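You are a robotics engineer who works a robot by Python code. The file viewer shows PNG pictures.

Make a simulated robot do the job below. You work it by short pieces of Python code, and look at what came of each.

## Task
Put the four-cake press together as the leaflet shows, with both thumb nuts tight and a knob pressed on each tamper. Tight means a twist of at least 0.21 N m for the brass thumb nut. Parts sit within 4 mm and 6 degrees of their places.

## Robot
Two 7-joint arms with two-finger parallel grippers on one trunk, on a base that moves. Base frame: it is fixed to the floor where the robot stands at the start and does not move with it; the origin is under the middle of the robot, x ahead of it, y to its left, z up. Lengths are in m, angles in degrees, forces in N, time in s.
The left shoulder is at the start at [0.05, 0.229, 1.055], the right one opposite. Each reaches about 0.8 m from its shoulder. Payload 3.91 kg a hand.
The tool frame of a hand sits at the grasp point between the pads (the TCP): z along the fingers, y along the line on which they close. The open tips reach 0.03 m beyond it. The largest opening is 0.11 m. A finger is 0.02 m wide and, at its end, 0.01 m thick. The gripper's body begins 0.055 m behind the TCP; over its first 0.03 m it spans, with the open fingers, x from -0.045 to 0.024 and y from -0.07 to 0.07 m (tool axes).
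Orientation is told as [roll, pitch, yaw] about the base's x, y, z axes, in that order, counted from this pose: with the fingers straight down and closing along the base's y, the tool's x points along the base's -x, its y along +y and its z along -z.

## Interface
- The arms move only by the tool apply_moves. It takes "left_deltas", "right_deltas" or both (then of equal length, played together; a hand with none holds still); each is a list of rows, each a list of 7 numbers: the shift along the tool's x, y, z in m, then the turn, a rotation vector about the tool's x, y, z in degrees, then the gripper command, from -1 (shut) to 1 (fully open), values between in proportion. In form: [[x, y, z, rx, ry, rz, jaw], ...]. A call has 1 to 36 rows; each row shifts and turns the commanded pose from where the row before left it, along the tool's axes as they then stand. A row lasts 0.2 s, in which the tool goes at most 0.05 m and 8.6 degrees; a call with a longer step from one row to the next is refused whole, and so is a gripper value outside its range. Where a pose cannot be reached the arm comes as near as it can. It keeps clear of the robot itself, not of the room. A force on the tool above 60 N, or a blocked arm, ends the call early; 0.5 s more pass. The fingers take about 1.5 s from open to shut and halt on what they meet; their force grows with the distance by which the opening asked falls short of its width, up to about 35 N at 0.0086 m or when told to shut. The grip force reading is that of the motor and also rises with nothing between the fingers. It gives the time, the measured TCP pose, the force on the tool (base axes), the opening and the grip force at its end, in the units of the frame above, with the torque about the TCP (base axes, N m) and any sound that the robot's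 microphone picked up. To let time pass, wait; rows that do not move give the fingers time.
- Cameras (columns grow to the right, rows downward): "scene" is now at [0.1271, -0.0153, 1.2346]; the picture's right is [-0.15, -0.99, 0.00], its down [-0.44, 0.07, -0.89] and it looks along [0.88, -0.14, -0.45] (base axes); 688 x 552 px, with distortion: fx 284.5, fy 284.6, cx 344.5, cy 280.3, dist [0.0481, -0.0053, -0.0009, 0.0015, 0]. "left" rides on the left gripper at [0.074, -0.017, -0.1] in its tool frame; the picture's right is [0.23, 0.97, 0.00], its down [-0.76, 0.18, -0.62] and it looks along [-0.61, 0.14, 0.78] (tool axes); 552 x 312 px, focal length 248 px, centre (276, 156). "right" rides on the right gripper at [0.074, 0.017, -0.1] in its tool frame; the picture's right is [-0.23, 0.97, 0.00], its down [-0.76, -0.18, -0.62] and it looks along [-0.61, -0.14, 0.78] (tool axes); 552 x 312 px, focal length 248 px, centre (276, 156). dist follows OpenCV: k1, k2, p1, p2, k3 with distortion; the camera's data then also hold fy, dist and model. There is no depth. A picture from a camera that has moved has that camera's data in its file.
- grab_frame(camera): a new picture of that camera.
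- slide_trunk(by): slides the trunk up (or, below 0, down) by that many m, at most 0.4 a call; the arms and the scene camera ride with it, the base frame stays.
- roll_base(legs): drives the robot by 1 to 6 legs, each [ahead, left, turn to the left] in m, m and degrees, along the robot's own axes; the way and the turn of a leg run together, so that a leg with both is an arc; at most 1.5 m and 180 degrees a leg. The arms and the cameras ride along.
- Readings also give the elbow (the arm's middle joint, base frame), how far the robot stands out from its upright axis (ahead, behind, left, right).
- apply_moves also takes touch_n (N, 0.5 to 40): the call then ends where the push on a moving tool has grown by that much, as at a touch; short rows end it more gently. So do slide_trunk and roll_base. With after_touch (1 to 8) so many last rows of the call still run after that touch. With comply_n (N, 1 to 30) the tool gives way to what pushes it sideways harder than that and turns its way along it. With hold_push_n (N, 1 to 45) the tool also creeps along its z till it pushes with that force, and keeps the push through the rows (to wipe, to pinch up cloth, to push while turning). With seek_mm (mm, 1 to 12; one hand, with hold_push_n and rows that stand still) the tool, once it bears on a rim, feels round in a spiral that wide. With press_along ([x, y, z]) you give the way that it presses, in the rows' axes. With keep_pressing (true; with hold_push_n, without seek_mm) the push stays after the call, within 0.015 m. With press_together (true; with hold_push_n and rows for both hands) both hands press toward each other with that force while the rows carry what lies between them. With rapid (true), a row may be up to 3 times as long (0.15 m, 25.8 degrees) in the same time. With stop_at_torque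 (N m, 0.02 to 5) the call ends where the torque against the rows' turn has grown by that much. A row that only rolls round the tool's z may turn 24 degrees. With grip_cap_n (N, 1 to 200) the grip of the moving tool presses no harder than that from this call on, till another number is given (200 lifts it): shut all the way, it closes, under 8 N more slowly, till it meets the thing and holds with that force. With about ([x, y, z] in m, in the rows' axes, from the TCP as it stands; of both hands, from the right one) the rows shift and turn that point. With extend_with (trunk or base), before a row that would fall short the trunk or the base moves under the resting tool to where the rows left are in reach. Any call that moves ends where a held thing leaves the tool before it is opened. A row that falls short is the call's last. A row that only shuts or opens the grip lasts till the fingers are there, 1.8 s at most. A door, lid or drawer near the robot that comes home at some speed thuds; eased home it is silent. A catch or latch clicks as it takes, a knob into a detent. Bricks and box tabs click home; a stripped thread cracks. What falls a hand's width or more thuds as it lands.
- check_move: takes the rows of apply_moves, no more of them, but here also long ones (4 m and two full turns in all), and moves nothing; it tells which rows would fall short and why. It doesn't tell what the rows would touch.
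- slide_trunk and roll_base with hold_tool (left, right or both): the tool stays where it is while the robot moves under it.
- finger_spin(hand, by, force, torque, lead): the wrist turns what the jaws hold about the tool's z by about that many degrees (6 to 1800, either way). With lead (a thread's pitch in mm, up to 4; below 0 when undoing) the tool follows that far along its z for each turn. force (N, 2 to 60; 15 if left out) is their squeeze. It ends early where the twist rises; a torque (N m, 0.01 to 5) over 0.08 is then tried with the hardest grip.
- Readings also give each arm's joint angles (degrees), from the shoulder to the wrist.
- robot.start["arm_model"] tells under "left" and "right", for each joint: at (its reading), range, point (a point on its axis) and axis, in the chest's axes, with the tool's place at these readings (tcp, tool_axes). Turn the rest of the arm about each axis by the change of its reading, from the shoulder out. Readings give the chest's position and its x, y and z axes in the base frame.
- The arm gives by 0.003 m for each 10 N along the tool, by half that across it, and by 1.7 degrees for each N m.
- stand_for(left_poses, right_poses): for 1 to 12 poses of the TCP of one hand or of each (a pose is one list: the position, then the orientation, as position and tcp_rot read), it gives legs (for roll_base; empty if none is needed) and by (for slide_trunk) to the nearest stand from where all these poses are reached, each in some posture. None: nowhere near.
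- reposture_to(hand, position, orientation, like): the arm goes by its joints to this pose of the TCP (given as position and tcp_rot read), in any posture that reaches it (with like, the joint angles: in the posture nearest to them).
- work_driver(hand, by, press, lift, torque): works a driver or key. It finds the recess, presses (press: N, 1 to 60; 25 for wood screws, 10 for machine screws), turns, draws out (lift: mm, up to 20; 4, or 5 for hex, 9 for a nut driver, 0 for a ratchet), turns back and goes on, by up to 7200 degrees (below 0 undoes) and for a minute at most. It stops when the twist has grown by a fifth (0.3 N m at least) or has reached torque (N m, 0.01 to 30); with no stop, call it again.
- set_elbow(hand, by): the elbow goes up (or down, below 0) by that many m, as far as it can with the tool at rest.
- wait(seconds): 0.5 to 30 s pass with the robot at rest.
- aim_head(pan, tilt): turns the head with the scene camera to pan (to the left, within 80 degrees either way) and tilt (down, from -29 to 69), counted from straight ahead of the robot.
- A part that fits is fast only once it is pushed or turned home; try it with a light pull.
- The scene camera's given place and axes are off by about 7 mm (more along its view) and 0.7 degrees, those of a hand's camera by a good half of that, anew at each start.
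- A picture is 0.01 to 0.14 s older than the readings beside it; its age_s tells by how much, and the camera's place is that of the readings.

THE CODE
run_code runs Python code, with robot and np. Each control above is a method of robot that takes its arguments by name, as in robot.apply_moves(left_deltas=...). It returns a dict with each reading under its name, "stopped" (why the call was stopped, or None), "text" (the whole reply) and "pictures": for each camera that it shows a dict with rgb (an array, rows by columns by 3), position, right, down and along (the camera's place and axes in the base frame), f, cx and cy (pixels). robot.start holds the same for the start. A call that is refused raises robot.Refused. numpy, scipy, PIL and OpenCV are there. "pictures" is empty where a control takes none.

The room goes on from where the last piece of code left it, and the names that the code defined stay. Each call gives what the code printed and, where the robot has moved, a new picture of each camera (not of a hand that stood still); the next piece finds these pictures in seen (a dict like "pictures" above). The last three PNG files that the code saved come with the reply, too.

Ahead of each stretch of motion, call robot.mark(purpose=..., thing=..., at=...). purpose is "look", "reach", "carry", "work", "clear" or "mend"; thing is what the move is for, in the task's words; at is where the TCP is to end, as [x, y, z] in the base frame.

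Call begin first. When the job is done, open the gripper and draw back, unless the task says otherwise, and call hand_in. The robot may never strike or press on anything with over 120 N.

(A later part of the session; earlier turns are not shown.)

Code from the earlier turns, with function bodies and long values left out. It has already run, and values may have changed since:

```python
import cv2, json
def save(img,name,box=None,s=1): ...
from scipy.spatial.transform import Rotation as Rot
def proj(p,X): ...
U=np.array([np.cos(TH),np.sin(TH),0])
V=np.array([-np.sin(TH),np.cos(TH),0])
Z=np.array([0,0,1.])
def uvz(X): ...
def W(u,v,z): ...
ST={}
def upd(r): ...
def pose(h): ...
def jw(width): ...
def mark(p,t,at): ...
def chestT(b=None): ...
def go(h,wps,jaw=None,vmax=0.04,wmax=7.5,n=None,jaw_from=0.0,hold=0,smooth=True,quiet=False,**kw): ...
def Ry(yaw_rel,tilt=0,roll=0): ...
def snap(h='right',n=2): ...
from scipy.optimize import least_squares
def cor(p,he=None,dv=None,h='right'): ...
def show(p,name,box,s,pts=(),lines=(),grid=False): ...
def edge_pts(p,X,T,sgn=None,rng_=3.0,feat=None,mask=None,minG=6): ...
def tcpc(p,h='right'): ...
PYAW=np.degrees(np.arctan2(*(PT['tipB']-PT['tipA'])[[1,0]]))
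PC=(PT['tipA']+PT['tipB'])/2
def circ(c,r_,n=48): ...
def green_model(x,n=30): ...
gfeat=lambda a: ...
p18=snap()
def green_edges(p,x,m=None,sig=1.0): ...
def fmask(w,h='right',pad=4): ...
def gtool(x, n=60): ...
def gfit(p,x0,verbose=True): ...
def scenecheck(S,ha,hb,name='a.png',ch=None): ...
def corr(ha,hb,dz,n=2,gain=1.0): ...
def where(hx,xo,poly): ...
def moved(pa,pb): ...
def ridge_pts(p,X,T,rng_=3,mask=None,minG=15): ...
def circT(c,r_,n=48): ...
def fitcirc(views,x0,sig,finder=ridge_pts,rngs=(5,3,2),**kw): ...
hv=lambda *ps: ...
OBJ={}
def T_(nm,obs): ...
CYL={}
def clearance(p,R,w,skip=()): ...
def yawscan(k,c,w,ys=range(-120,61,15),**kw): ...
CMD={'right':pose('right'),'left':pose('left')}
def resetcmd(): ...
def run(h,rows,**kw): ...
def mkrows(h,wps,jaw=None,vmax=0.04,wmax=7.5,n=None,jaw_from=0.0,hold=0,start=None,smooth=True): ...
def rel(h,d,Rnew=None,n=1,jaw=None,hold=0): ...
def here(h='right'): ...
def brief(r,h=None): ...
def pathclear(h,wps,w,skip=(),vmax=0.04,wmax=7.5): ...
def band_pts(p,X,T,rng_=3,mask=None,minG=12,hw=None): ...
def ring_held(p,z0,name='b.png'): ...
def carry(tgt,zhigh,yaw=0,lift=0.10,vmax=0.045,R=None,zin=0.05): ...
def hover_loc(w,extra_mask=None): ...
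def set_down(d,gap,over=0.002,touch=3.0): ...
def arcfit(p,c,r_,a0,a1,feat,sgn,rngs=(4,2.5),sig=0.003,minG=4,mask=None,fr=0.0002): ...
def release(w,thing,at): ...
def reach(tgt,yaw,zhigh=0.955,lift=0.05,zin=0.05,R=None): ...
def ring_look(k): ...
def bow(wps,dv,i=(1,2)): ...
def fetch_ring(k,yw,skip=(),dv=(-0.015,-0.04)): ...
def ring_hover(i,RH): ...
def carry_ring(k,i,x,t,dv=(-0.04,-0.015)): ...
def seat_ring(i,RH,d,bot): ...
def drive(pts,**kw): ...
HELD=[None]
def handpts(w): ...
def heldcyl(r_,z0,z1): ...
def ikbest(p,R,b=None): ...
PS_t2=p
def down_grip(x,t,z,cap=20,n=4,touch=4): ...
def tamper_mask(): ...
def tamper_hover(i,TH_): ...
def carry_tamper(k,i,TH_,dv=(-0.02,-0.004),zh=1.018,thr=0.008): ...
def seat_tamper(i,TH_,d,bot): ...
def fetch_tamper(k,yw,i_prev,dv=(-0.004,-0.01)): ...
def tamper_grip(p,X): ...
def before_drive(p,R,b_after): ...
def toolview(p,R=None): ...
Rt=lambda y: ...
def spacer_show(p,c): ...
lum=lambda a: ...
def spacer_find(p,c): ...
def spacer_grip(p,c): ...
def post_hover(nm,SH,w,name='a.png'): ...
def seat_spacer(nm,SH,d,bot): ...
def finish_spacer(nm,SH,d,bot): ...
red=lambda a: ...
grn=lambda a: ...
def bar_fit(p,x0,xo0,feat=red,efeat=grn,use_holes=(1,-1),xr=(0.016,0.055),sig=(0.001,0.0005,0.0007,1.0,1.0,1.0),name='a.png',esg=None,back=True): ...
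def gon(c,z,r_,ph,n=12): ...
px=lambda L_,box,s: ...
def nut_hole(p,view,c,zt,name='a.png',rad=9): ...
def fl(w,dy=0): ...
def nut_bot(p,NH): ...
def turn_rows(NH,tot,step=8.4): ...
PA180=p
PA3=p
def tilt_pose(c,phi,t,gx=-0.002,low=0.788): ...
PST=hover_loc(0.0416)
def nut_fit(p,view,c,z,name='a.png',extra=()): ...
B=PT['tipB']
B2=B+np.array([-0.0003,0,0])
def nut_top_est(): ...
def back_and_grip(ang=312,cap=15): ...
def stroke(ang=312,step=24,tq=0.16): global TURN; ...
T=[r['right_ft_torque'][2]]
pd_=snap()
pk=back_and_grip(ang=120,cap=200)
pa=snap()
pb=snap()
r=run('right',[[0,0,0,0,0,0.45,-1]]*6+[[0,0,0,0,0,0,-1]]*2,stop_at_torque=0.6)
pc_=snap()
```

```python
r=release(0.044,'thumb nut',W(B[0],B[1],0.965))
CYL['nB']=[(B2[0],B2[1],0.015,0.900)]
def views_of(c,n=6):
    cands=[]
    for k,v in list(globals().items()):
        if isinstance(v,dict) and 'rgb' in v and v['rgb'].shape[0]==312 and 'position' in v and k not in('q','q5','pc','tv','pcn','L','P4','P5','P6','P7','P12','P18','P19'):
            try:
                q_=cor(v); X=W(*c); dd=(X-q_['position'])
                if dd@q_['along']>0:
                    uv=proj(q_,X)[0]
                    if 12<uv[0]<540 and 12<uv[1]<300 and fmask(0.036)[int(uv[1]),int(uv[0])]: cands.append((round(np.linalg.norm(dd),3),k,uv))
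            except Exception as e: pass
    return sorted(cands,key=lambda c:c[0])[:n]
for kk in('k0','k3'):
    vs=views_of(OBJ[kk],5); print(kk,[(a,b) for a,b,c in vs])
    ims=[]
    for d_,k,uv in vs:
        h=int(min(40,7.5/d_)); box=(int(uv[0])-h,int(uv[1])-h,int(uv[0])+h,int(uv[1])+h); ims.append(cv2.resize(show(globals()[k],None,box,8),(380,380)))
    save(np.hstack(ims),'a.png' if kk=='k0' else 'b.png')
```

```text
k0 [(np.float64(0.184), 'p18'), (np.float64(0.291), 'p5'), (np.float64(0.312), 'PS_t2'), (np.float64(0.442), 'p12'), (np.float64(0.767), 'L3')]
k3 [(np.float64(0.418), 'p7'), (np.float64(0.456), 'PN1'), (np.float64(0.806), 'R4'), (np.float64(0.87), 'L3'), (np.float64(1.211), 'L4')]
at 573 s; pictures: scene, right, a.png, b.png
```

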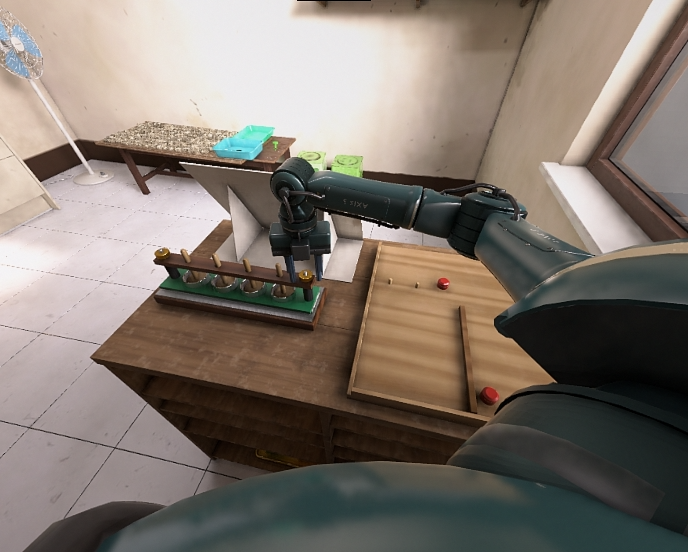

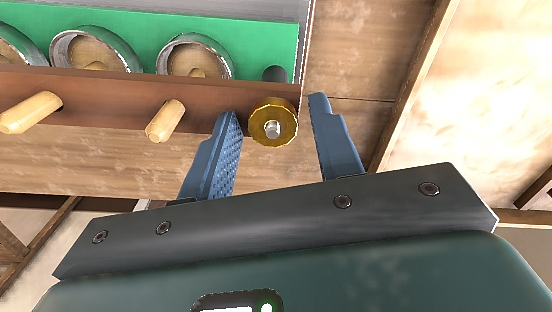

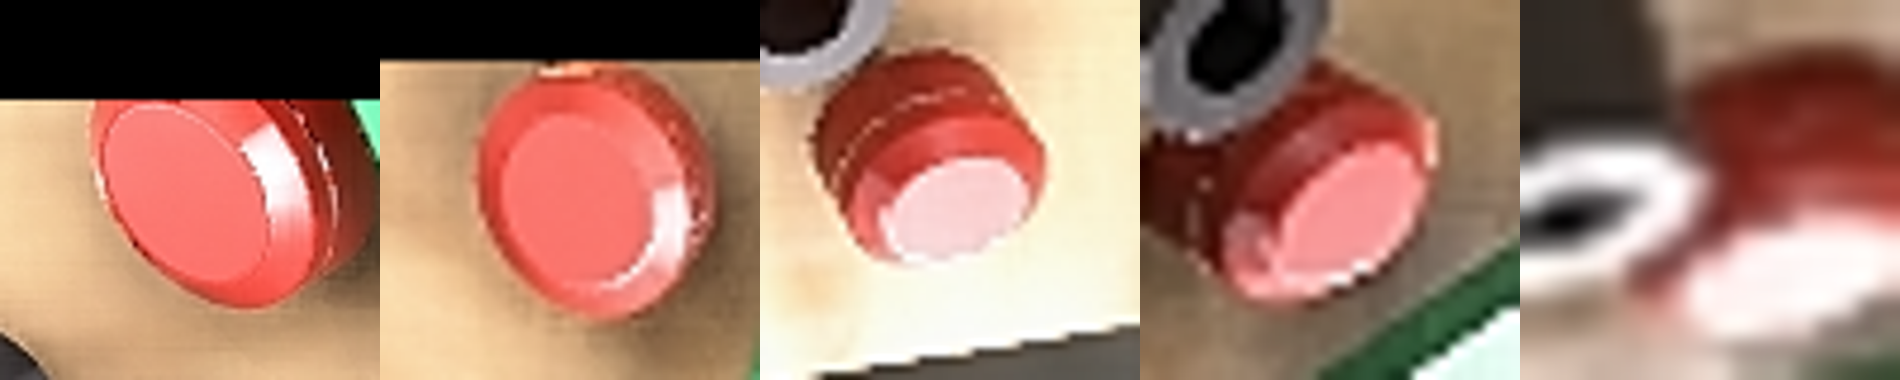

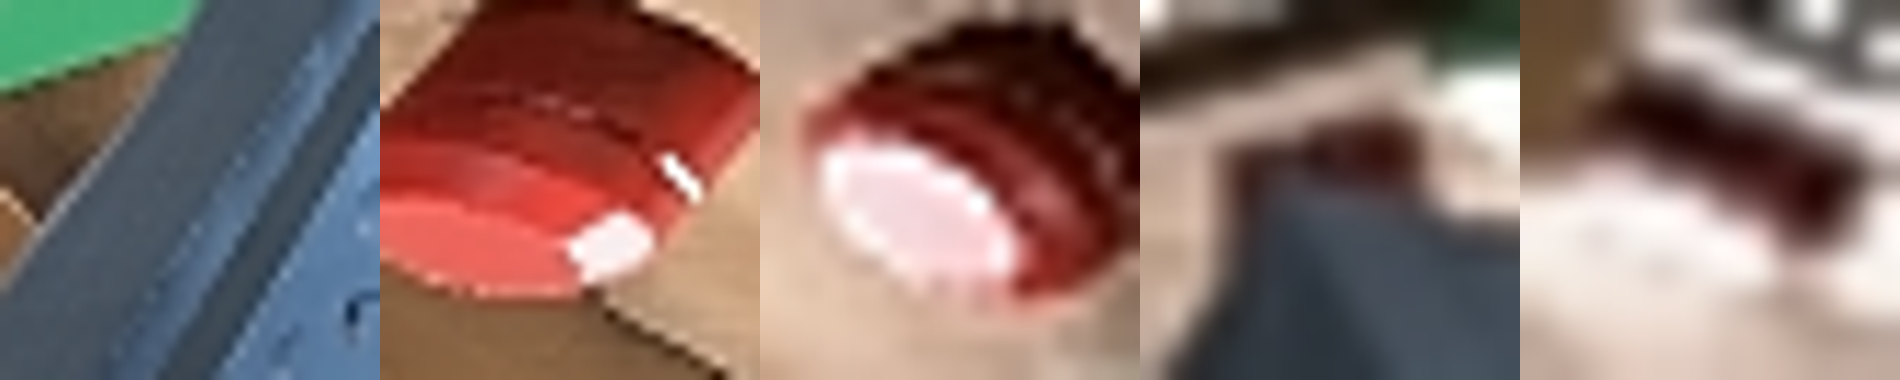

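```python
k0=np.array([1.141,-0.0963]); h0=here(); R0=CMD['right'][1]
for k in('k0','k1','k2','k3'): CYL[k]=[(CYL[k][0][0],CYL[k][0][1],0.017,0.811)]
wps=[(W(h0[0],h0[1],0.945),R0),(W(h0[0]+0.012,h0[1]-0.002,0.96),Ry(-66)),(W(0.95,-0.235,0.958),Ry(-38)),(W(1.08,-0.15,0.925),Ry(-10)),(W(k0[0]-0.004,k0[1]-0.004,0.885),Ry(0)),(W(k0[0],k0[1],0.858),Ry(0))]
pathclear('right',wps,0.046,skip=('nB','B','sB','barP'))
mark('reach','knob',W(k0[0],k0[1],0.82))
r=go('right',wps,jaw=jw(0.048),vmax=0.045,jaw_from=0.3)
p=snap(); PK0=p; pc=cor(p); print(uvz(tcpc(p)[0]))
show(p,'a.png',(225,40,325,140),9,lines=[proj(pc,circ((k0[0],k0[1],0.787),0.015))])
```

```text
path clearance 15 T3 at [ 0.828 -0.244  0.929]
t 576.1 right uvz [ 1.1414 -0.0955  0.8567] rot [-0.1, -0.2, 20.8] F [0.5, -0.5, -0.3] T [0.0, 0.02, -0.02] w 0.0482 g 0.0 q [50, 81, -67, 81, -93, 72, -44] elb [ 1.33 -0.31  1.14]
[ 1.1407 -0.0965  0.8559]
at 576 s; pictures: scene, right, a.png
```

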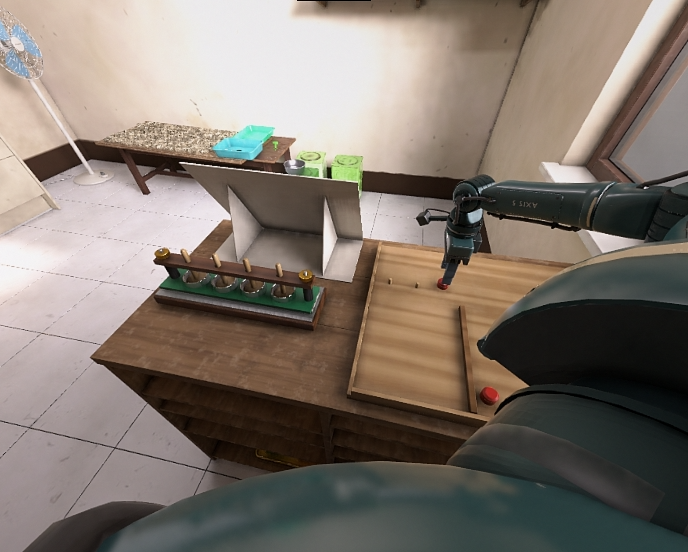

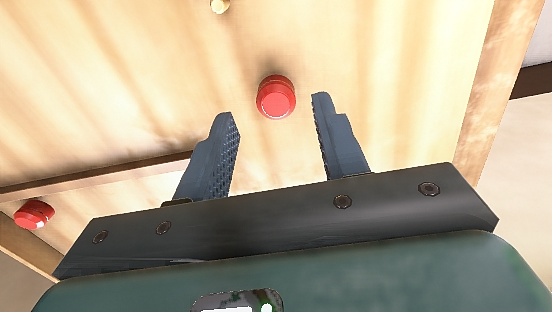

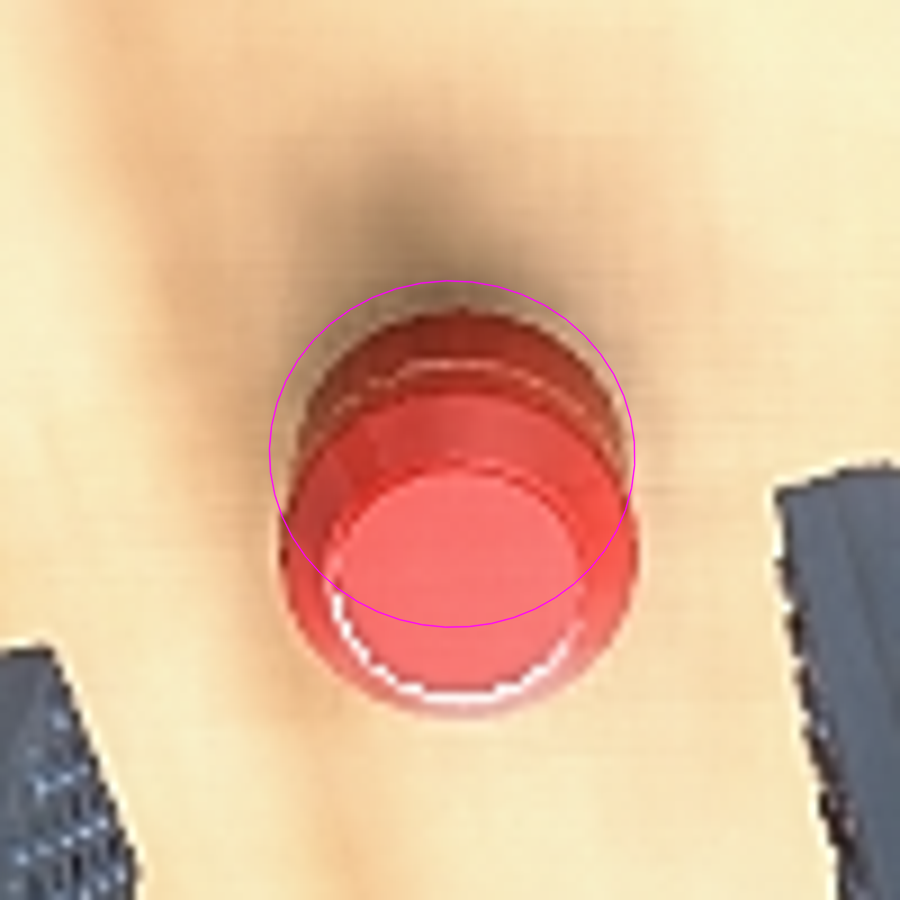

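```python
from scipy.spatial import ConvexHull
redf=lambda a:a[...,0]-a[...,1]
def sil(view,c,zb,sh,n=72):
    """silhouette points (3D) of a knob with bottom centre c,zb; sh=(R,h1,r2,h2)"""
    a=np.linspace(0,2*np.pi,n,endpoint=False); e=np.cos(a)[:,None]*U+np.sin(a)[:,None]*V; T=-np.sin(a)[:,None]*U+np.cos(a)[:,None]*V
    X=np.vstack([W(c[0],c[1],zb+h)+r_*e for r_,h in((sh[0],0),(sh[0],sh[1]),(sh[2],sh[3]))]); return X,np.vstack([T]*3)
def knob_fit(views,c,zb,sh,free_shape=False,sigz=1e-5,masks=None,top=True,name='a.png'):
    nv=len(views); y=np.r_[c[0],c[1],zb,sh,np.zeros(3*nv)]; y0=y.copy()
    sg=np.r_[0.004,0.004,sigz,[0.003 if free_shape else 1e-5]*4,[1e-5]*3,[0.0008]*(3*nv-3)]
    def XX(y,k): 
        X,T=sil(views[k],y[:2],y[2],y[3:7]); return X+y[7+3*k:10+3*k],T
    for g in(5,3,2):
        ob=[]
        for k,v in enumerate(views):
            X,T=XX(y,k); hv=np.array(sorted(ConvexHull(proj(v,X)).vertices)); m=None if masks is None else masks[k]
            i,uv,nn=edge_pts(v,X[hv],T[hv],rng_=g,feat=lambda a:a[...,1]-0.55*a[...,0],minG=5,mask=m); ob.append((k,hv[i],uv,nn))
            if top and g<4:
                tp=np.arange(144,216,2); i,uv,nn=edge_pts(v,X[tp],T[tp],rng_=min(g,2),feat=lambda a:a[...,1],minG=4,mask=m); ob.append((k,tp[i],uv,nn))
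        f=lambda y:np.r_[np.concatenate([((proj(views[k],XX(y,k)[0][i])-uv)*nn).sum(1)/0.4 for k,i,uv,nn in ob if len(i)]),(y-y0)/sg]
        s=least_squares(f,y,x_scale=np.minimum(sg,0.001),loss='cauchy'); y=s.x
    print('knob',y[:3].round(4),'shape mm',(y[3:7]*1000).round(2),'cost',round(s.cost,1),[len(o[1]) for o in ob])
    if name:
        ims=[]
        for k,v in enumerate(views):
            X,T=XX(y,k); uv=proj(v,X); cc=uv.mean(0).astype(int); h=int(np.ptp(uv,axis=0).max()/2+8)
            ims.append(cv2.resize(show(v,None,(cc[0]-h,cc[1]-h,cc[0]+h,cc[1]+h),600/(2*h),lines=[np.vstack([uv[j*72:(j+1)*72],uv[j*72]]) for j in range(3)]),(600,600)))
        save(np.hstack(ims),name)
    return y[:3],y[3:7]
kc,KSH=knob_fit([cor(PK0),cor(p18),cor(PS_t2)],(1.142,-0.096),0.787,(0.014,0.015,0.010,0.019),free_shape=True)
```

```text
knob [ 1.1421 -0.0958  0.787 ] shape mm [13.62 16.41  9.25 20.43] cost 92.8 [74, 36, 47, 27, 74, 33]
at 576 s; pictures: a.png
```

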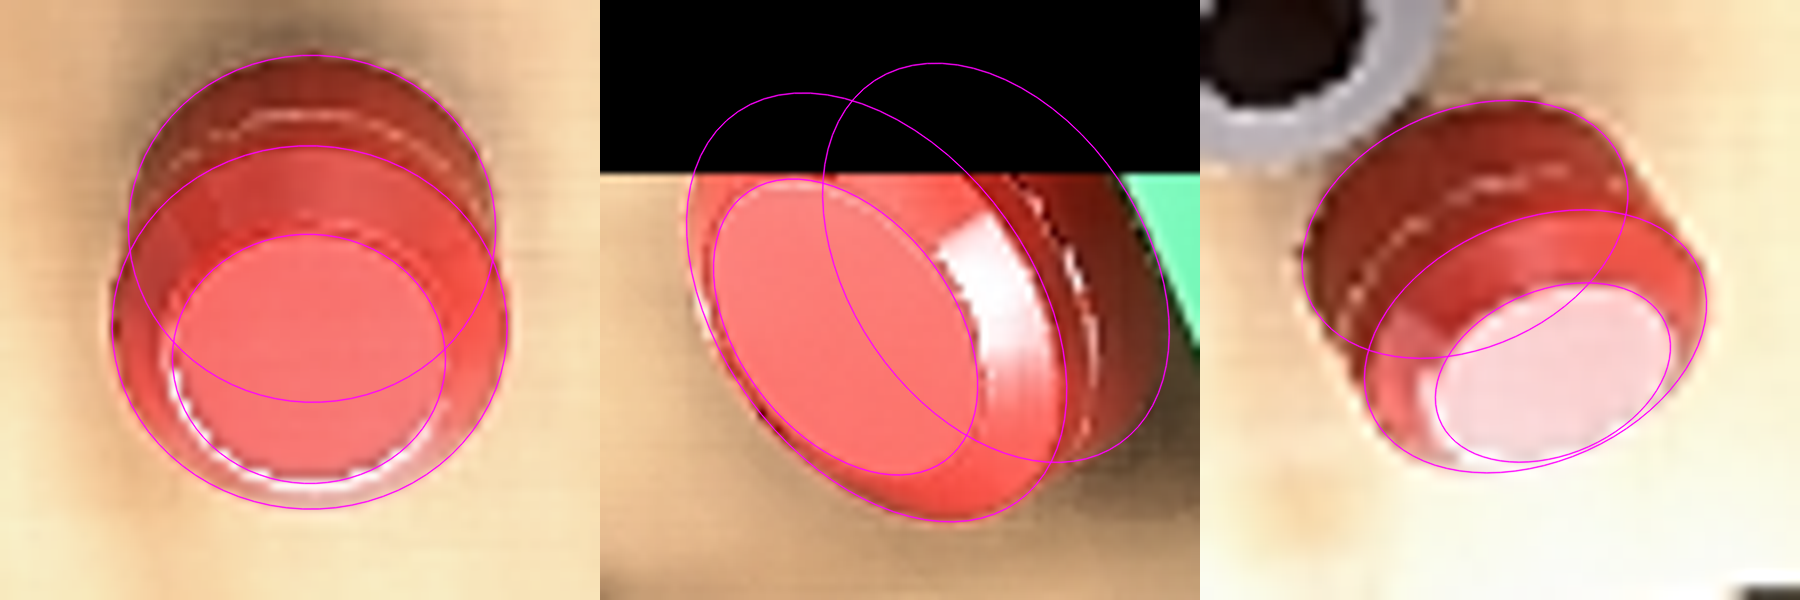

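```python
STEM=[np.array([PC[0]-0.0002+s,PC[1]+s*np.tan(np.radians(PYAW)),0.916]) for s in(-0.111,-0.037,0.037,0.111)]
ims=[]
def stemshow(v,c,h=22):
    v=cor(v); uv=proj(v,W(*c))[0].astype(int)
    return cv2.resize(show(v,None,(uv[0]-h,uv[1]-h,uv[0]+h,uv[1]+h),9,lines=[proj(v,circ(c,0.003)),proj(v,circ((c[0],c[1],0.912),0.006)),proj(v,circ((c[0],c[1],0.886),0.006))]),(396,396))
row1=[stemshow(PST,c) for c in STEM]
row2=[stemshow(PA180,STEM[0]),stemshow(PA3,STEM[0]),stemshow(pk,STEM[2]),stemshow(pk,STEM[3])]
save(np.vstack([np.hstack(row1),np.hstack(row2)]),'b.png')
def knob_grip(p,kc):
    t=uvz(tcpc(p)[0]); print('shift',((kc-t)[:2]*1000).round(1))
    p=down_grip(kc,t,0.8195,cap=200,touch=None); assert 0.024<ST['right_grip_width']<0.030
    zt=(uvz(ST['right_position'])[2]+uvz(tcpc(p)[0])[2])/2; tv=toolview(p)
    KH,_=knob_fit([tv],(0,0),0.787-zt,KSH,masks=[None]); print('in hand mm',(KH*1000).round(2)); return KH
KH=knob_grip(PK0,kc)
```

```text
shift [1.4 0.7]
t 578.7 right uvz [ 1.1422 -0.0945  0.8204] rot [-0.1, -0.2, 20.8] F [0.6, -0.1, 0.5] T [0.01, 0.02, 0.01] w 0.0271 g 35.4 q [46, 78, -68, 77, -93, 68, -45] elb [ 1.32 -0.3   1.13]
knob [ 0.0007 -0.0002 -0.0325] shape mm [13.62 16.41  9.25 20.43] cost 34.8 [60, 36]
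in hand mm [  0.68  -0.19 -32.55]
at 579 s; pictures: scene, right, b.png, a.png
```

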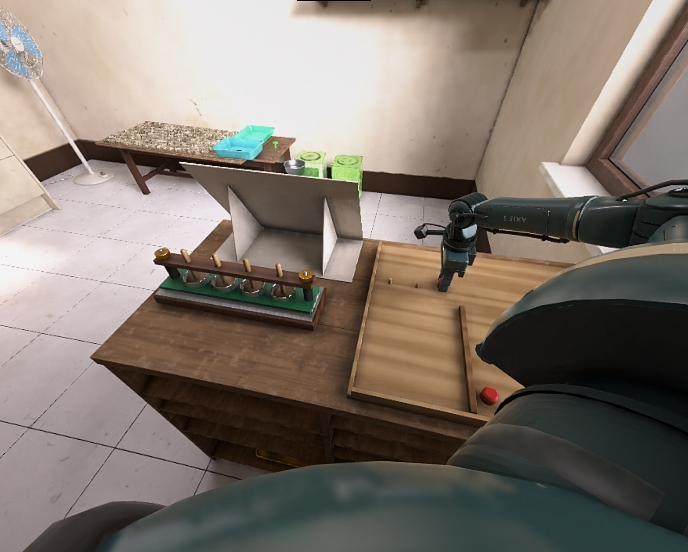

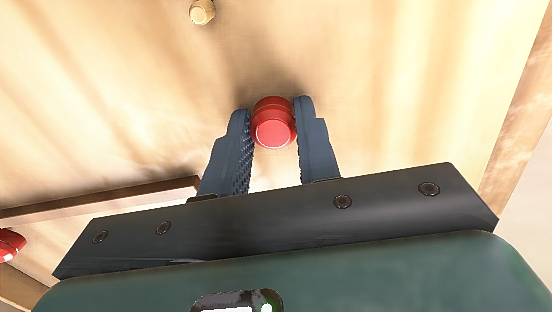

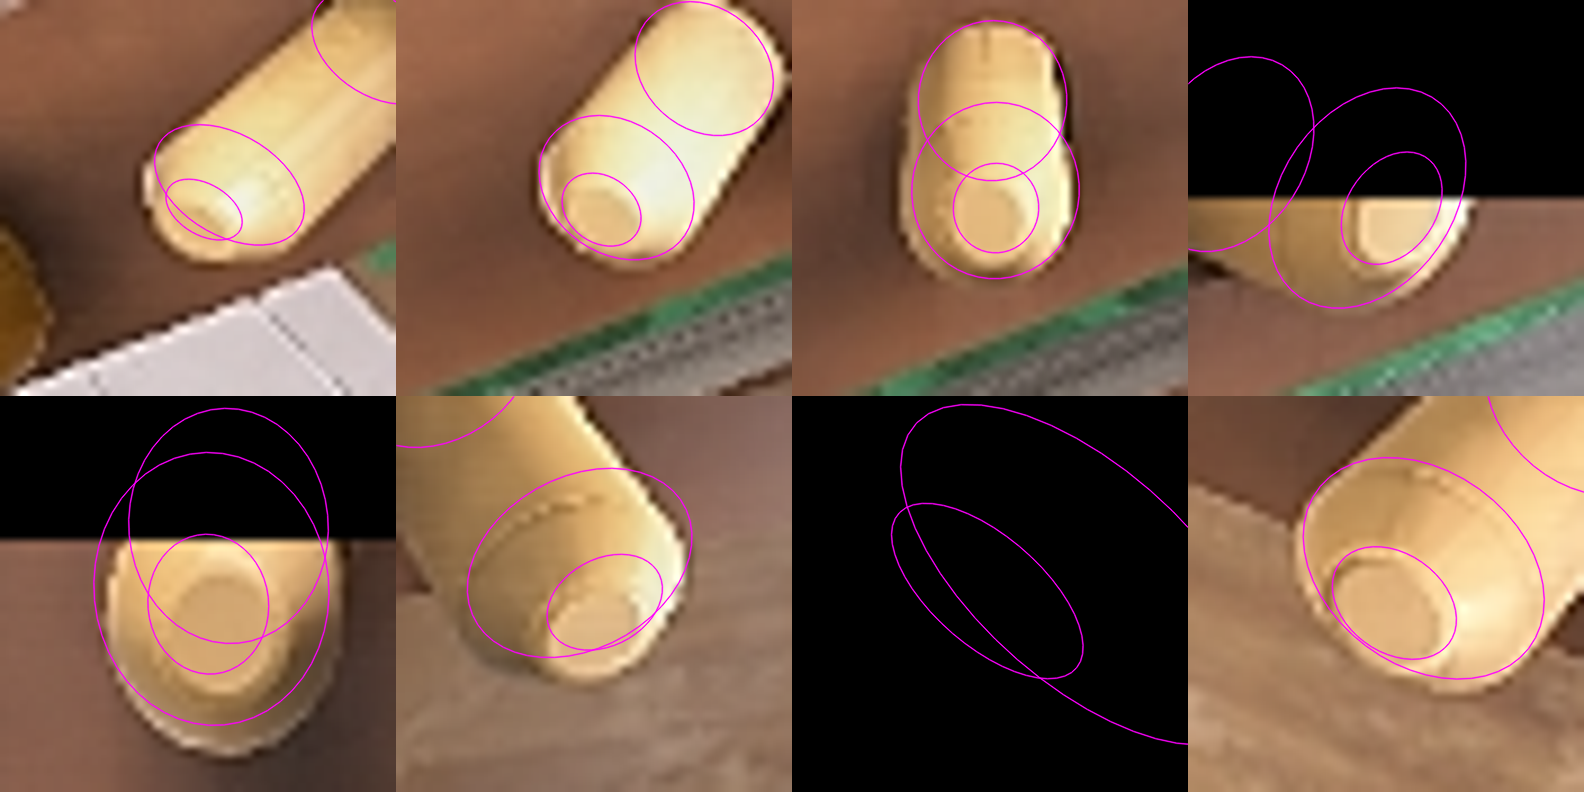

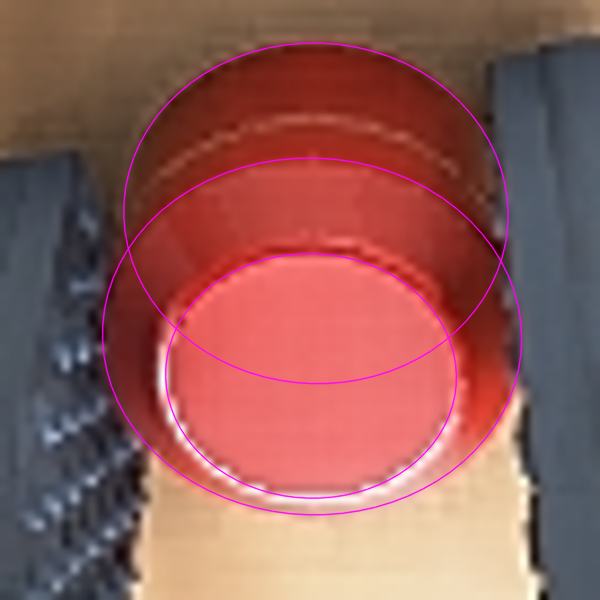

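```python
def pix(v,c,xy,h=22):
    v=cor(v); uv=proj(v,W(*c))[0].astype(int); return v,np.array([(xy[0]+0.5)/9-0.5+uv[0]-h,(xy[1]+0.5)/9-0.5+uv[1]-h])
OB={0:[(PST,(199,222)),(PA180,(220,226)),(PA3,(202,230))],1:[(PST,(205,215))],2:[(PST,(196,213))],3:[(PST,(206,224)),(pk,(201,214))]}
obs=[(k,)+pix(v,STEM[k],xy) for k in OB for v,xy in OB[k]]
f=lambda y:np.r_[np.concatenate([proj(v,W(y[2*k],y[2*k+1],y[8]))[0]-uv for k,v,uv in obs]),(y[8]-0.916)/0.001]
s=least_squares(f,np.r_[np.concatenate([c[:2] for c in STEM]),0.916],x_scale=0.001); print(s.x.round(4),s.fun.round(1))
ST_TIP=[np.array([s.x[2*k],s.x[2*k+1],s.x[8]]) for k in range(4)]; print([((a-b)*1000).round(1) for a,b in zip(ST_TIP,STEM)])
CYL.pop('k0',None); HELD[0]=heldcyl(0.014,0.012,0.0326)
KP=[(245,92),(300,92),(300,190),(245,190)]
def knob_hover(k,KH,name='a.png'):
    p=hover_loc(0.027,KP); t,R=tcpc(p); tv=toolview(p); c=ST_TIP[k]
    K2,_=knob_fit([tv],KH,KH[2],KSH,name=None)
    bot=uvz(t+R@np.array([-K2[0],K2[1],-K2[2]])); d=(c-bot)[:2]; print('to go mm',(d*1000).round(2),'above tip',round((bot[2]-c[2])*1000,1),'tilt',np.degrees(uvz(R[:,2])[:2]).round(2))
    pc=cor(p); X,_=sil(tv,KH,KH[2],KSH); uv=proj(tv,X)
    save(np.hstack([show(p,None,(235,45,315,155),8,lines=[proj(pc,circ((c[0],c[1],0.886),0.006)),proj(pc,circ(c,0.003))]+[uv[j*72:(j+1)*72] for j in range(3)]),show(p,None,(235,45,315,155),8)]),name); return d,bot,p
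c=ST_TIP[3]; tg=np.array([c[0]-KH[0],c[1]-KH[1],c[2]-KH[2]+0.005]); h0=here(); R0=CMD['right'][1]
wps=[(W(h0[0],h0[1],h0[2]+0.025),R0),(W(h0[0]-0.01,h0[1]-0.01,h0[2]+0.06),R0),(W(1.06,-0.185,0.935),Ry(0)),(W(0.93,-0.24,0.968),Ry(0)),(W(0.82,-0.244,0.974),Ry(0)),(W(tg[0]+0.005,tg[1],0.969),Ry(0)),(W(*tg),Ry(0))]
pathclear('right',wps[:-1],0.028)
mark('carry','knob',W(tg[0],tg[1],0.939))
r=go('right',wps,vmax=0.045)
d,bot,p=knob_hover(3,KH)
```

```text
[ 0.545  -0.2461  0.6197 -0.2451  0.6931 -0.2444  0.7676 -0.2445  0.9165] [ 0.2 -0.   0.3 -0.1 -0.4 -0.5  0.   0.   0.   0.  -0.1 -0.6 -0.4  0.5  0.5]
[array([-0.6, -0.7,  0.5]), array([ 0. , -0.2,  0.5]), array([-0.6,  0. ,  0.5]), array([-0.1, -0.5,  0.5])]
path clearance 19 T3 at [ 0.772 -0.244  0.969]
t 581.8 right uvz [ 0.767  -0.2427  0.9545] rot [0.1, 0.4, 20.2] F [0.3, -1.0, -0.8] T [0.03, 0.0, -0.04] w 0.0271 g 34.4 q [75, 31, -70, 74, -106, 98, -3] elb [ 1.07 -0.28  1.11]
maploc n 131 rms mm 0.21 dv [-0.55  0.86  0.18] [ 0.03 -0.03  0.07] sd [0.32 0.37 0.35] tcp [ 0.7675 -0.243   0.9555]
knob [ 0.0006 -0.0002 -0.0325] shape mm [13.62 16.41  9.25 20.43] cost 30.9 [66, 35]
to go mm [-0.25 -1.36] above tip 6.4 tilt [-0.51  0.11]
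at 582 s; pictures: scene, right, a.png
```

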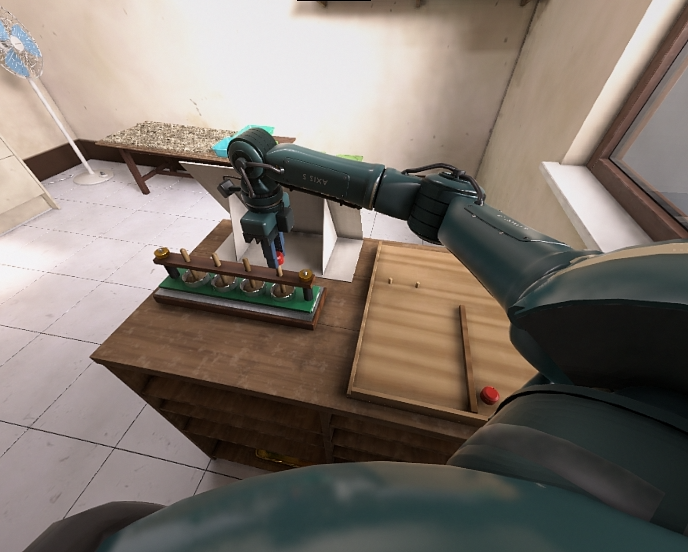

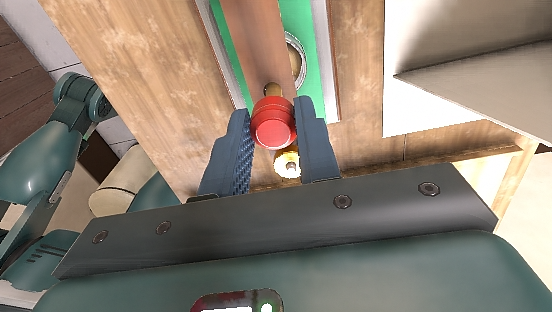

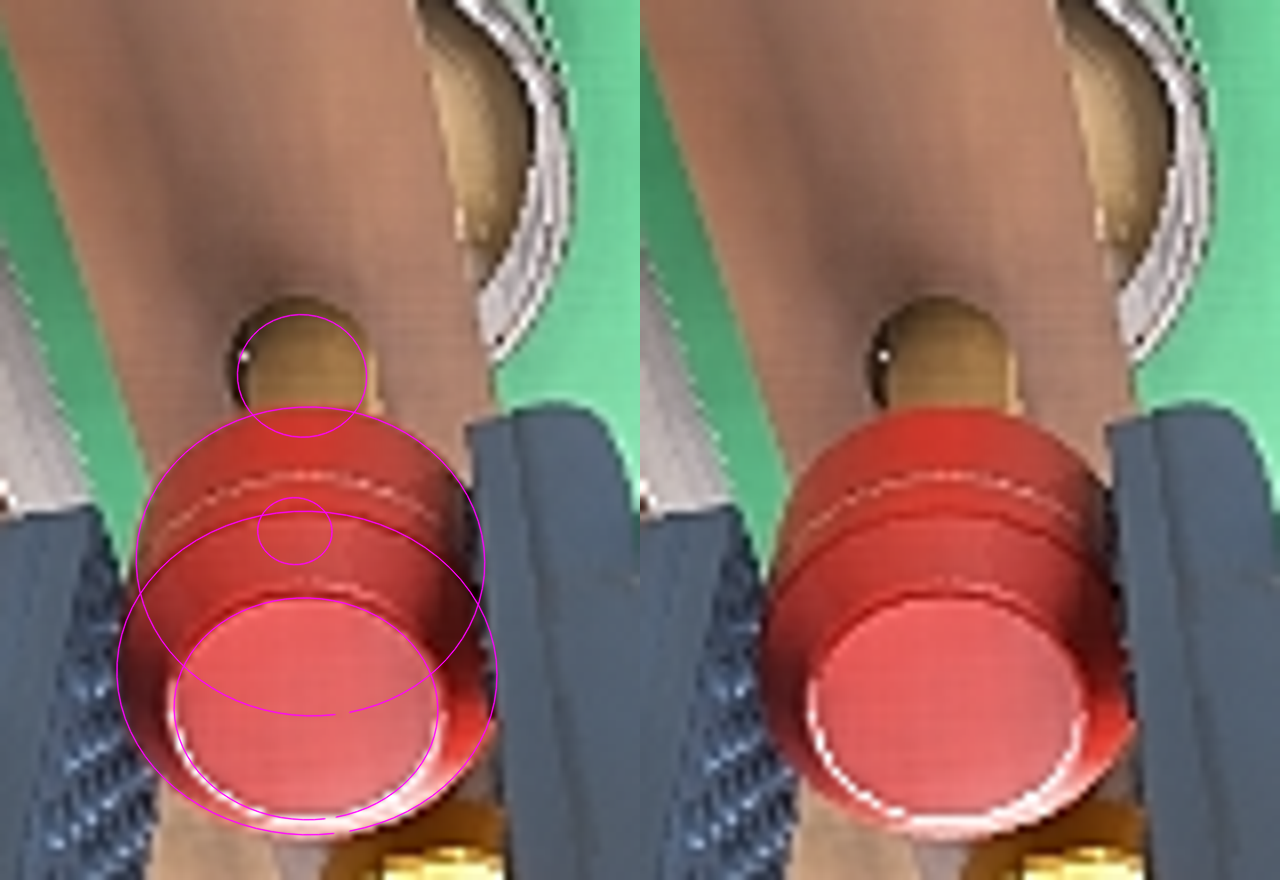

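```python
t,R=tcpc(p); Rfix=Rot.from_rotvec(np.cross(R[:,2],-Z)*0.8).as_matrix()
rows=rel('right',(d[0]-0.0002,d[1]+0.0005,-0.003),Rnew=Rfix,n=1)+rel('right',(0,0,-0.016),n=7)
r=run('right',rows,touch_n=5); brief(r,'right')
d,bot,p=knob_hover(3,KH)
```

```text
t 584.2 right uvz [ 0.7663 -0.2439  0.9389] rot [-0.2, -0.2, 20.1] F [-0.5, 0.3, 0.0] T [-0.01, 0.0, -0.01] w 0.0271 g 34.7 q [74, 30, -70, 72, -107, 96, -4] elb [ 1.06 -0.28  1.1 ]
  > heard: snap
  > stopped in row 8 (right hand): the force on the tool changed by as much as was asked; the commanded pose now lies on the row's line, as far along as the tool got
maploc n 134 rms mm 0.2 dv [-0.33  0.3  -0.17] [ 0.02 -0.01  0.06] sd [0.29 0.34 0.34] tcp [ 0.7666 -0.2435  0.9398]
knob [ 0.0006 -0.0001 -0.0325] shape mm [13.62 16.41  9.25 20.43] cost 31.2 [63, 36]
to go mm [ 0.3 -0.7] above tip -9.3 tilt [ 0.06 -0.2 ]
at 584 s; pictures: scene, right, a.png
```

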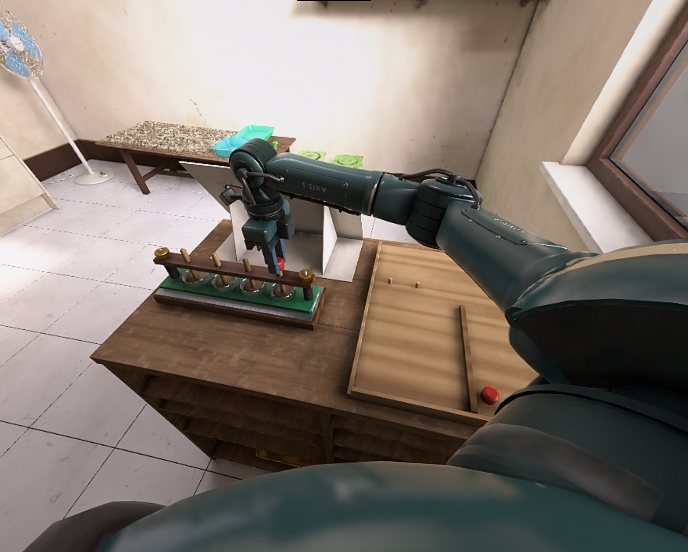

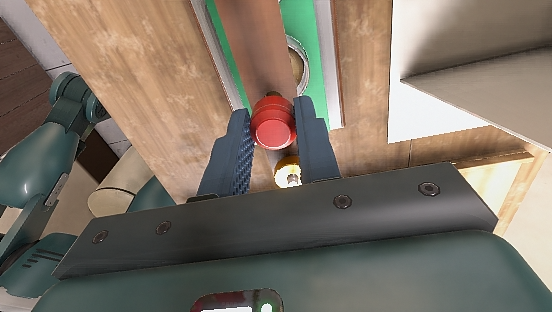

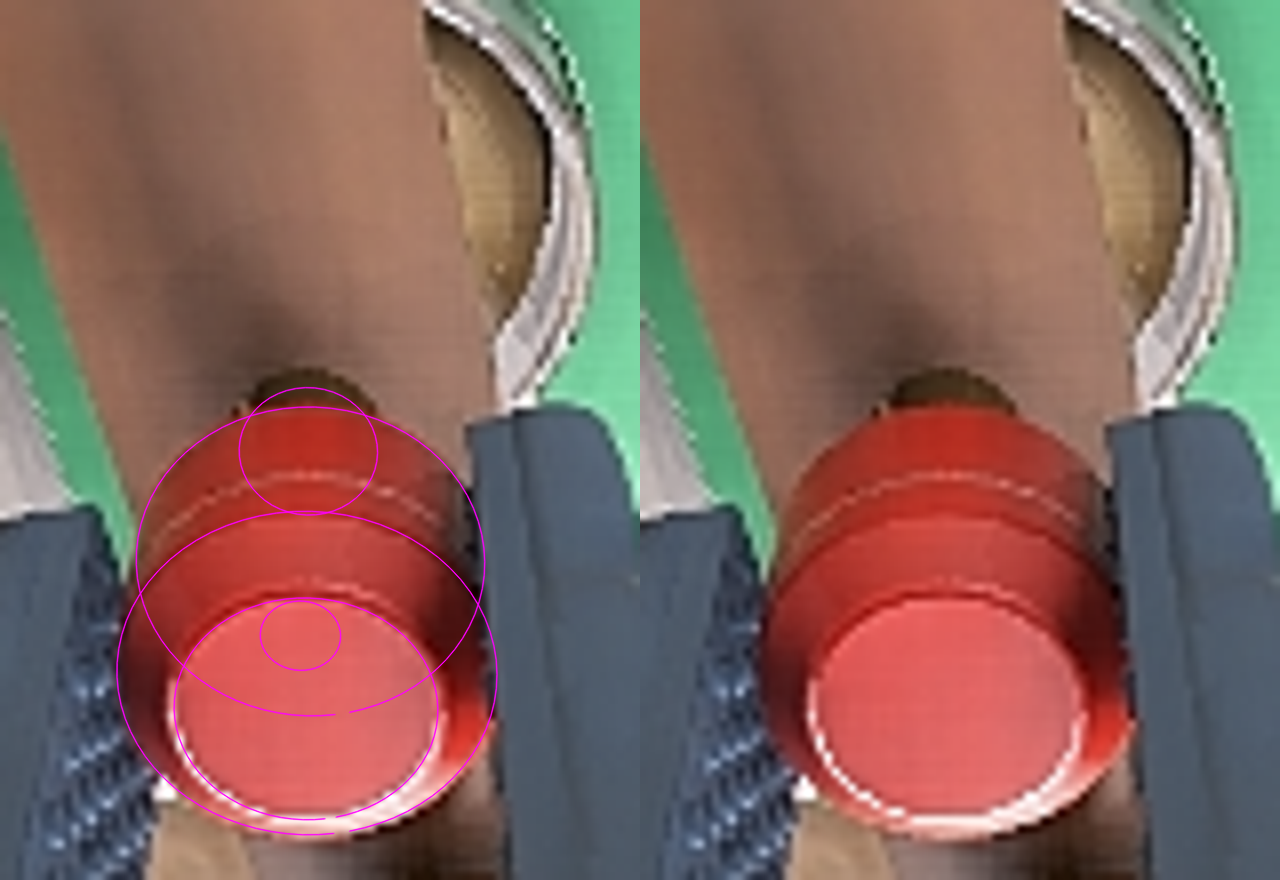

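```python
mark('work','knob',W(*here()))
r=run('right',[[0,0,0,0,0,0,-1]]*5,hold_push_n=15); brief(r,'right')
d,bot,p=knob_hover(3,KH)
```

```text
t 585.5 right uvz [ 0.7662 -0.2441  0.9388] rot [-0.2, 0.1, 20.1] F [1.7, 0.2, 14.7] T [0.06, -0.09, -0.01] w 0.0271 g 34.8 q [74, 30, -70, 72, -107, 96, -4] elb [ 1.06 -0.28  1.11]
maploc n 132 rms mm 0.19 dv [-0.39  0.41  0.46] [ 0.02 -0.03 -0.02] sd [0.29 0.33 0.34] tcp [ 0.7666 -0.2437  0.9395]
knob [ 0.0006 -0.0001 -0.0325] shape mm [13.62 16.41  9.25 20.43] cost 33.8 [65, 36]
to go mm [ 0.39 -0.59] above tip -9.6 tilt [-0.1  -0.08]
at 586 s; pictures: scene, a.png
```

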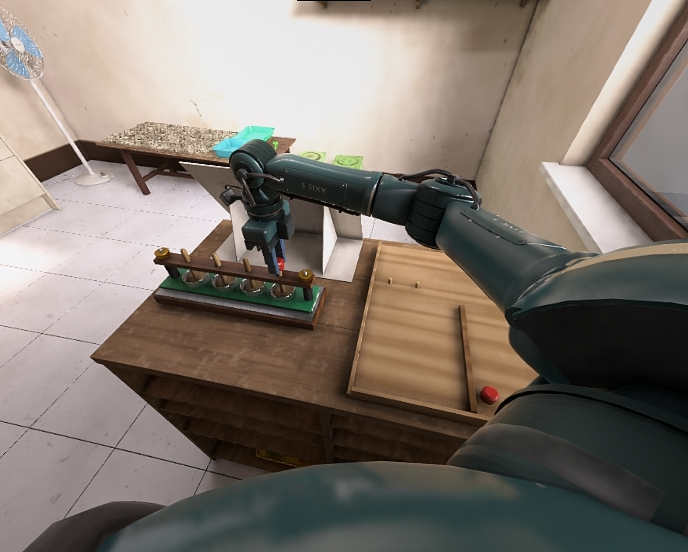

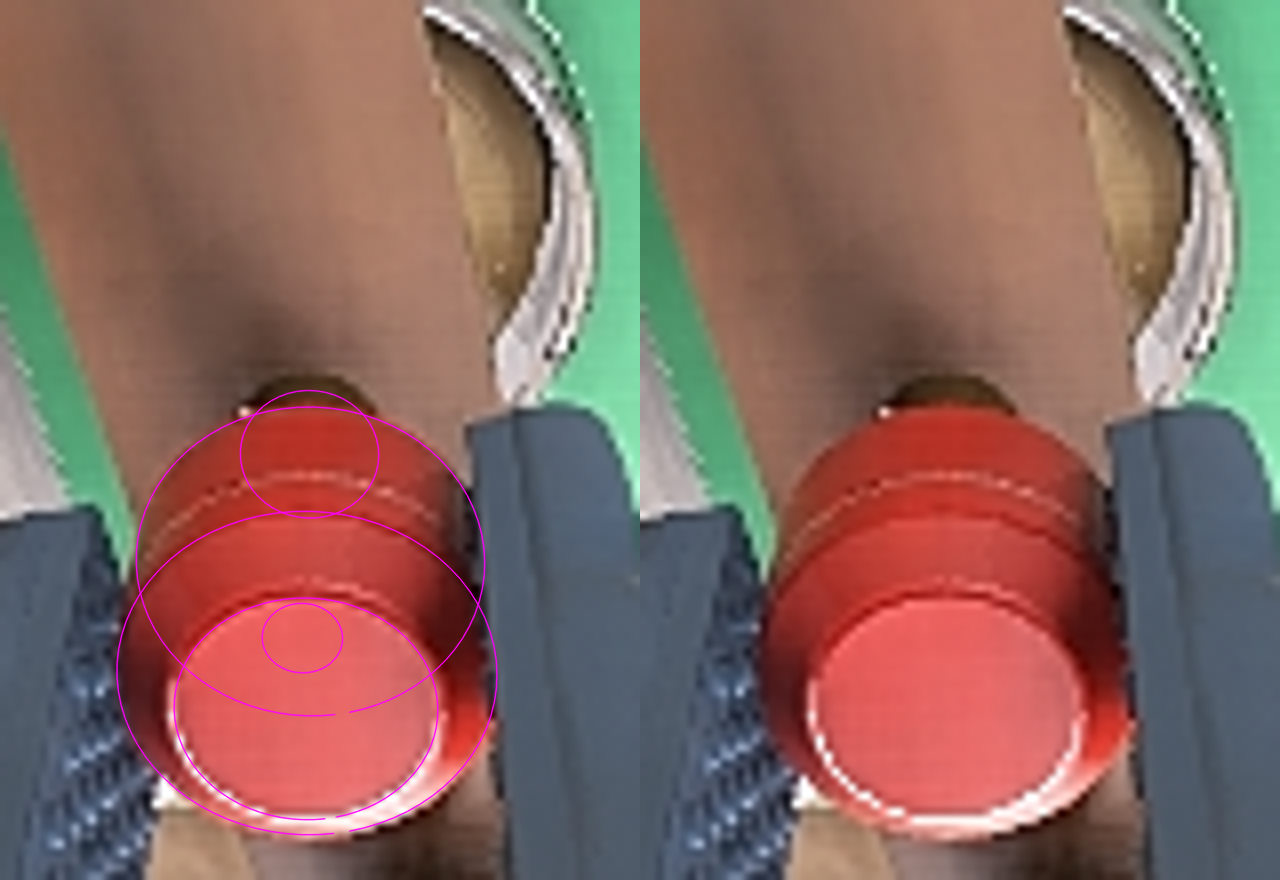

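```python
HELD[0]=None
def knob_release(k):
    mark('clear','knob',W(ST_TIP[k][0],ST_TIP[k][1],0.975))
    r=run('right',rel('right',(0,0,0.003),n=1,jaw=jw(0.044),hold=1)); resetcmd(); brief(r,'right')
    CYL['T%d'%k]=[(ST_TIP[k][0],ST_TIP[k][1],0.014,0.928)]
knob_release(3)
bK=(0.785,-0.775,112)
for nm,t_,y in [('k3',(1.219,-0.373,0.82),0),('k3hi',(1.219,-0.373,0.9),0),('k1',(1.388,-0.359,0.82),0),('k1',(1.388,-0.359,0.82),-30),('k1hi',(1.388,-0.359,0.92),-30),('k2',(1.3615,-0.408,0.82),-90),('k2hi',(1.3615,-0.408,0.92),-90),('T0',(0.545,-0.246,0.94),0),('T0hi',(0.545,-0.246,0.975),0),('T2',(0.693,-0.244,0.94),0),('mid',(1.0,-0.27,0.97),0)]:
    print(nm,y,end=' '); ikbest(W(*t_),Ry(y),(*bK,1.175))
for k in('k1','k2','k3'): yawscan(k,(*CYL[k][0][:2],0.8195),0.044)
pl,Rl=pose('left'); c0,C0=chestT(); c1,C1=chestT((*bK,1.175)); print('left after',uvz(c1+C1@C0.T@(pl-c0)),uvz(C1@C0.T@Rl[:,2]),uvz(c1+C1@C0.T@(np.array(ST['left_elbow'])-c0)))
pb_,Rb_=before_drive(W(1.219,-0.373,0.885),Ry(0),bK); print(uvz(pb_)); ikbest(pb_,Rb_)
```

```text
t 586.2 right uvz [ 0.7661 -0.2437  0.9342] rot [-0.2, 0.0, 20.1] F [0.4, -0.5, 0.8] T [-0.01, 0.0, 0.0] w 0.044 g 0.0 q [73, 30, -70, 72, -107, 96, -4] elb [ 1.06 -0.28  1.1 ]
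k3 0   d 0.397 [([30, 107, -80, 106, -87, 40, -69], 38), ([58, 107, -100, 106, -93, 48, -68], 38)]
k3hi 0   d 0.371 [([79, 117, -100, 113, -93, 70, -72], 30), ([45, 117, -80, 113, -83, 54, -72], 30)]
k1 0   d 0.525 [([19, 102, -80, 69, -44, 43, -120], 45), ([49, 102, -100, 69, -57, 48, -114], 45)]
k1 -30   d 0.525 [([19, 102, -80, 69, -44, 43, -90], 45), ([49, 102, -100, 69, -57, 48, -85], 45)]
k1hi -30   d 0.502 [([84, 114, -100, 77, -84, 76, -76], 33), ([35, 114, -80, 77, -56, 57, -83], 33)]
k2 -90   d 0.479 [([42, 110, -100, 84, -59, 39, -20], 37), ([7, 110, -80, 84, -33, 30, -35], 37)]
k2hi -90   d 0.454 [([83, 124, -100, 92, -86, 74, -11], 23), ([14, 124, -80, 92, -37, 40, -33], 23)]
T0 0   d 0.59 [([82, -7, -80, 38, -104, 90, -24], 16), ([89, -7, -100, 38, -83, 83, -23], 16)]
T0hi 0   d 0.588 [([93, -6, -100, 39, -80, 85, -23], 17), ([85, -6, -80, 39, -101, 93, -23], 17)]
T2 0   d 0.493 [([91, 25, -100, 80, -87, 81, -13], 34), ([104, 21, -120, 80, -72, 68, -16], 27)]
mid 0   d 0.374 [([96, 80, -100, 112, -90, 86, -36], 29), ([114, 79, -120, 112, -88, 83, -36], 27)]
k1 -120:0bat2 -105:0bat2 -90:0bat2 -75:0bat2 -60:0bat2 -45:0k2 -30:0k2 -15:0k2 0:3k2 15:11k2 30:6bat2 45:1bat2 60:0bat2
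k2 -120:0rimN -105:0rimN -90:10rimN -75:0rimN -60:0rimN -45:0k1 -30:0rimN -15:0k1 0:0rimN 15:0rimN 30:0rimN 45:0rimN 60:0rimN
k3 -120:0bat1 -105:0bat1 -90:0bat1 -75:0bat1 -60:0bat1 -45:0bat1 -30:2bat1 -15:9bat1 0:17bat1 15:9bat1 30:2bat1 45:0bat1 60:0bat1
left after [ 0.3432 -0.3912  1.18  ] [ 0.2349  0.41   -0.8813] [ 0.5651 -0.595   1.3978]
[ 1.2688 -0.2213  0.885 ]
  d 0.375 [([74, 115, -100, 112, -93, 65, -71], 32), ([42, 115, -80, 112, -84, 51, -72], 32)]
at 586 s; pictures: scene, right
```

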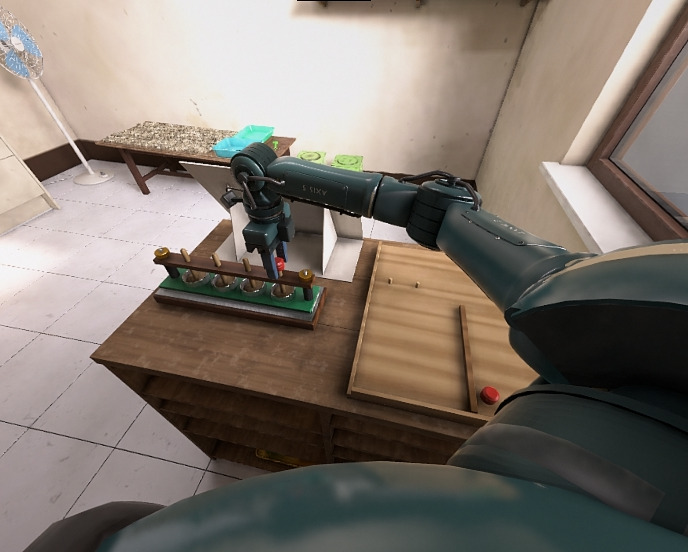

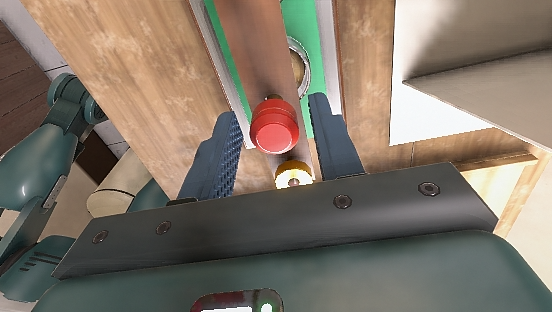

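```python
k3=np.array([1.219,-0.373]); h0=here(); R0=CMD['right'][1]
pb_,Rb_=before_drive(W(k3[0],k3[1],0.89),Ry(0),bK); ub=uvz(pb_)
wps=[(W(h0[0],h0[1],0.958),R0),(W(h0[0]+0.008,h0[1],0.974),R0),(W(0.87,-0.243,0.972),Ry(2)),(W(1.05,-0.232,0.945),Ry(12)),(W(1.2,-0.224,0.905),Ry(22)),(pb_,Rb_)]
pathclear('right',wps,0.044)
mark('reach','knob',W(k3[0],k3[1],0.82))
r=go('right',wps,vmax=0.045,jaw=jw(0.046),jaw_from=0.5) if False else go('right',wps,vmax=0.045)
r=drive([bK])
h0=here(); print(h0)
r=go('right',[(W(k3[0],k3[1],0.858),Ry(0))],vmax=0.02)
p=snap(); kc,_=knob_fit([cor(p)],k3,0.787,KSH)
```

```text
path clearance 7 T3 at [ 0.766 -0.244  0.945]
t 589.6 right uvz [ 1.2695 -0.2192  0.8906] rot [0.1, 0.0, 45.4] F [-1.3, 0.5, 0.4] T [-0.01, -0.01, -0.01] w 0.044 g 0.0 q [52, 115, -86, 112, -86, 56, -72] elb [ 1.43 -0.42  1.25]
t 592.3 right uvz [ 1.219  -0.3709  0.891 ] rot [0.0, -0.1, 20.4] F [-0.3, 0.1, -0.9] T [-0.01, 0.0, 0.0] w 0.044 g 0.1 q [52, 115, -85, 112, -86, 56, -72] elb [ 1.28 -0.62  1.24]
base [  0.7839  -0.775  112.1643   1.175 ] [0.586, 0.295, 0.393, 0.603] None
[ 1.219  -0.3709  0.891 ]
t 593.1 right uvz [ 1.2176 -0.3727  0.8572] rot [-0.1, -0.1, 20.4] F [0.4, -0.3, 0.0] T [-0.03, -0.03, 0.03] w 0.044 g 0.0 q [50, 112, -89, 110, -88, 51, -70] elb [ 1.28 -0.6   1.24]
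knob [ 1.2169 -0.3775  0.787 ] shape mm [13.61 16.41  9.25 20.43] cost 31.1 [70, 36]
at 593 s; pictures: scene, right, left, a.png
```

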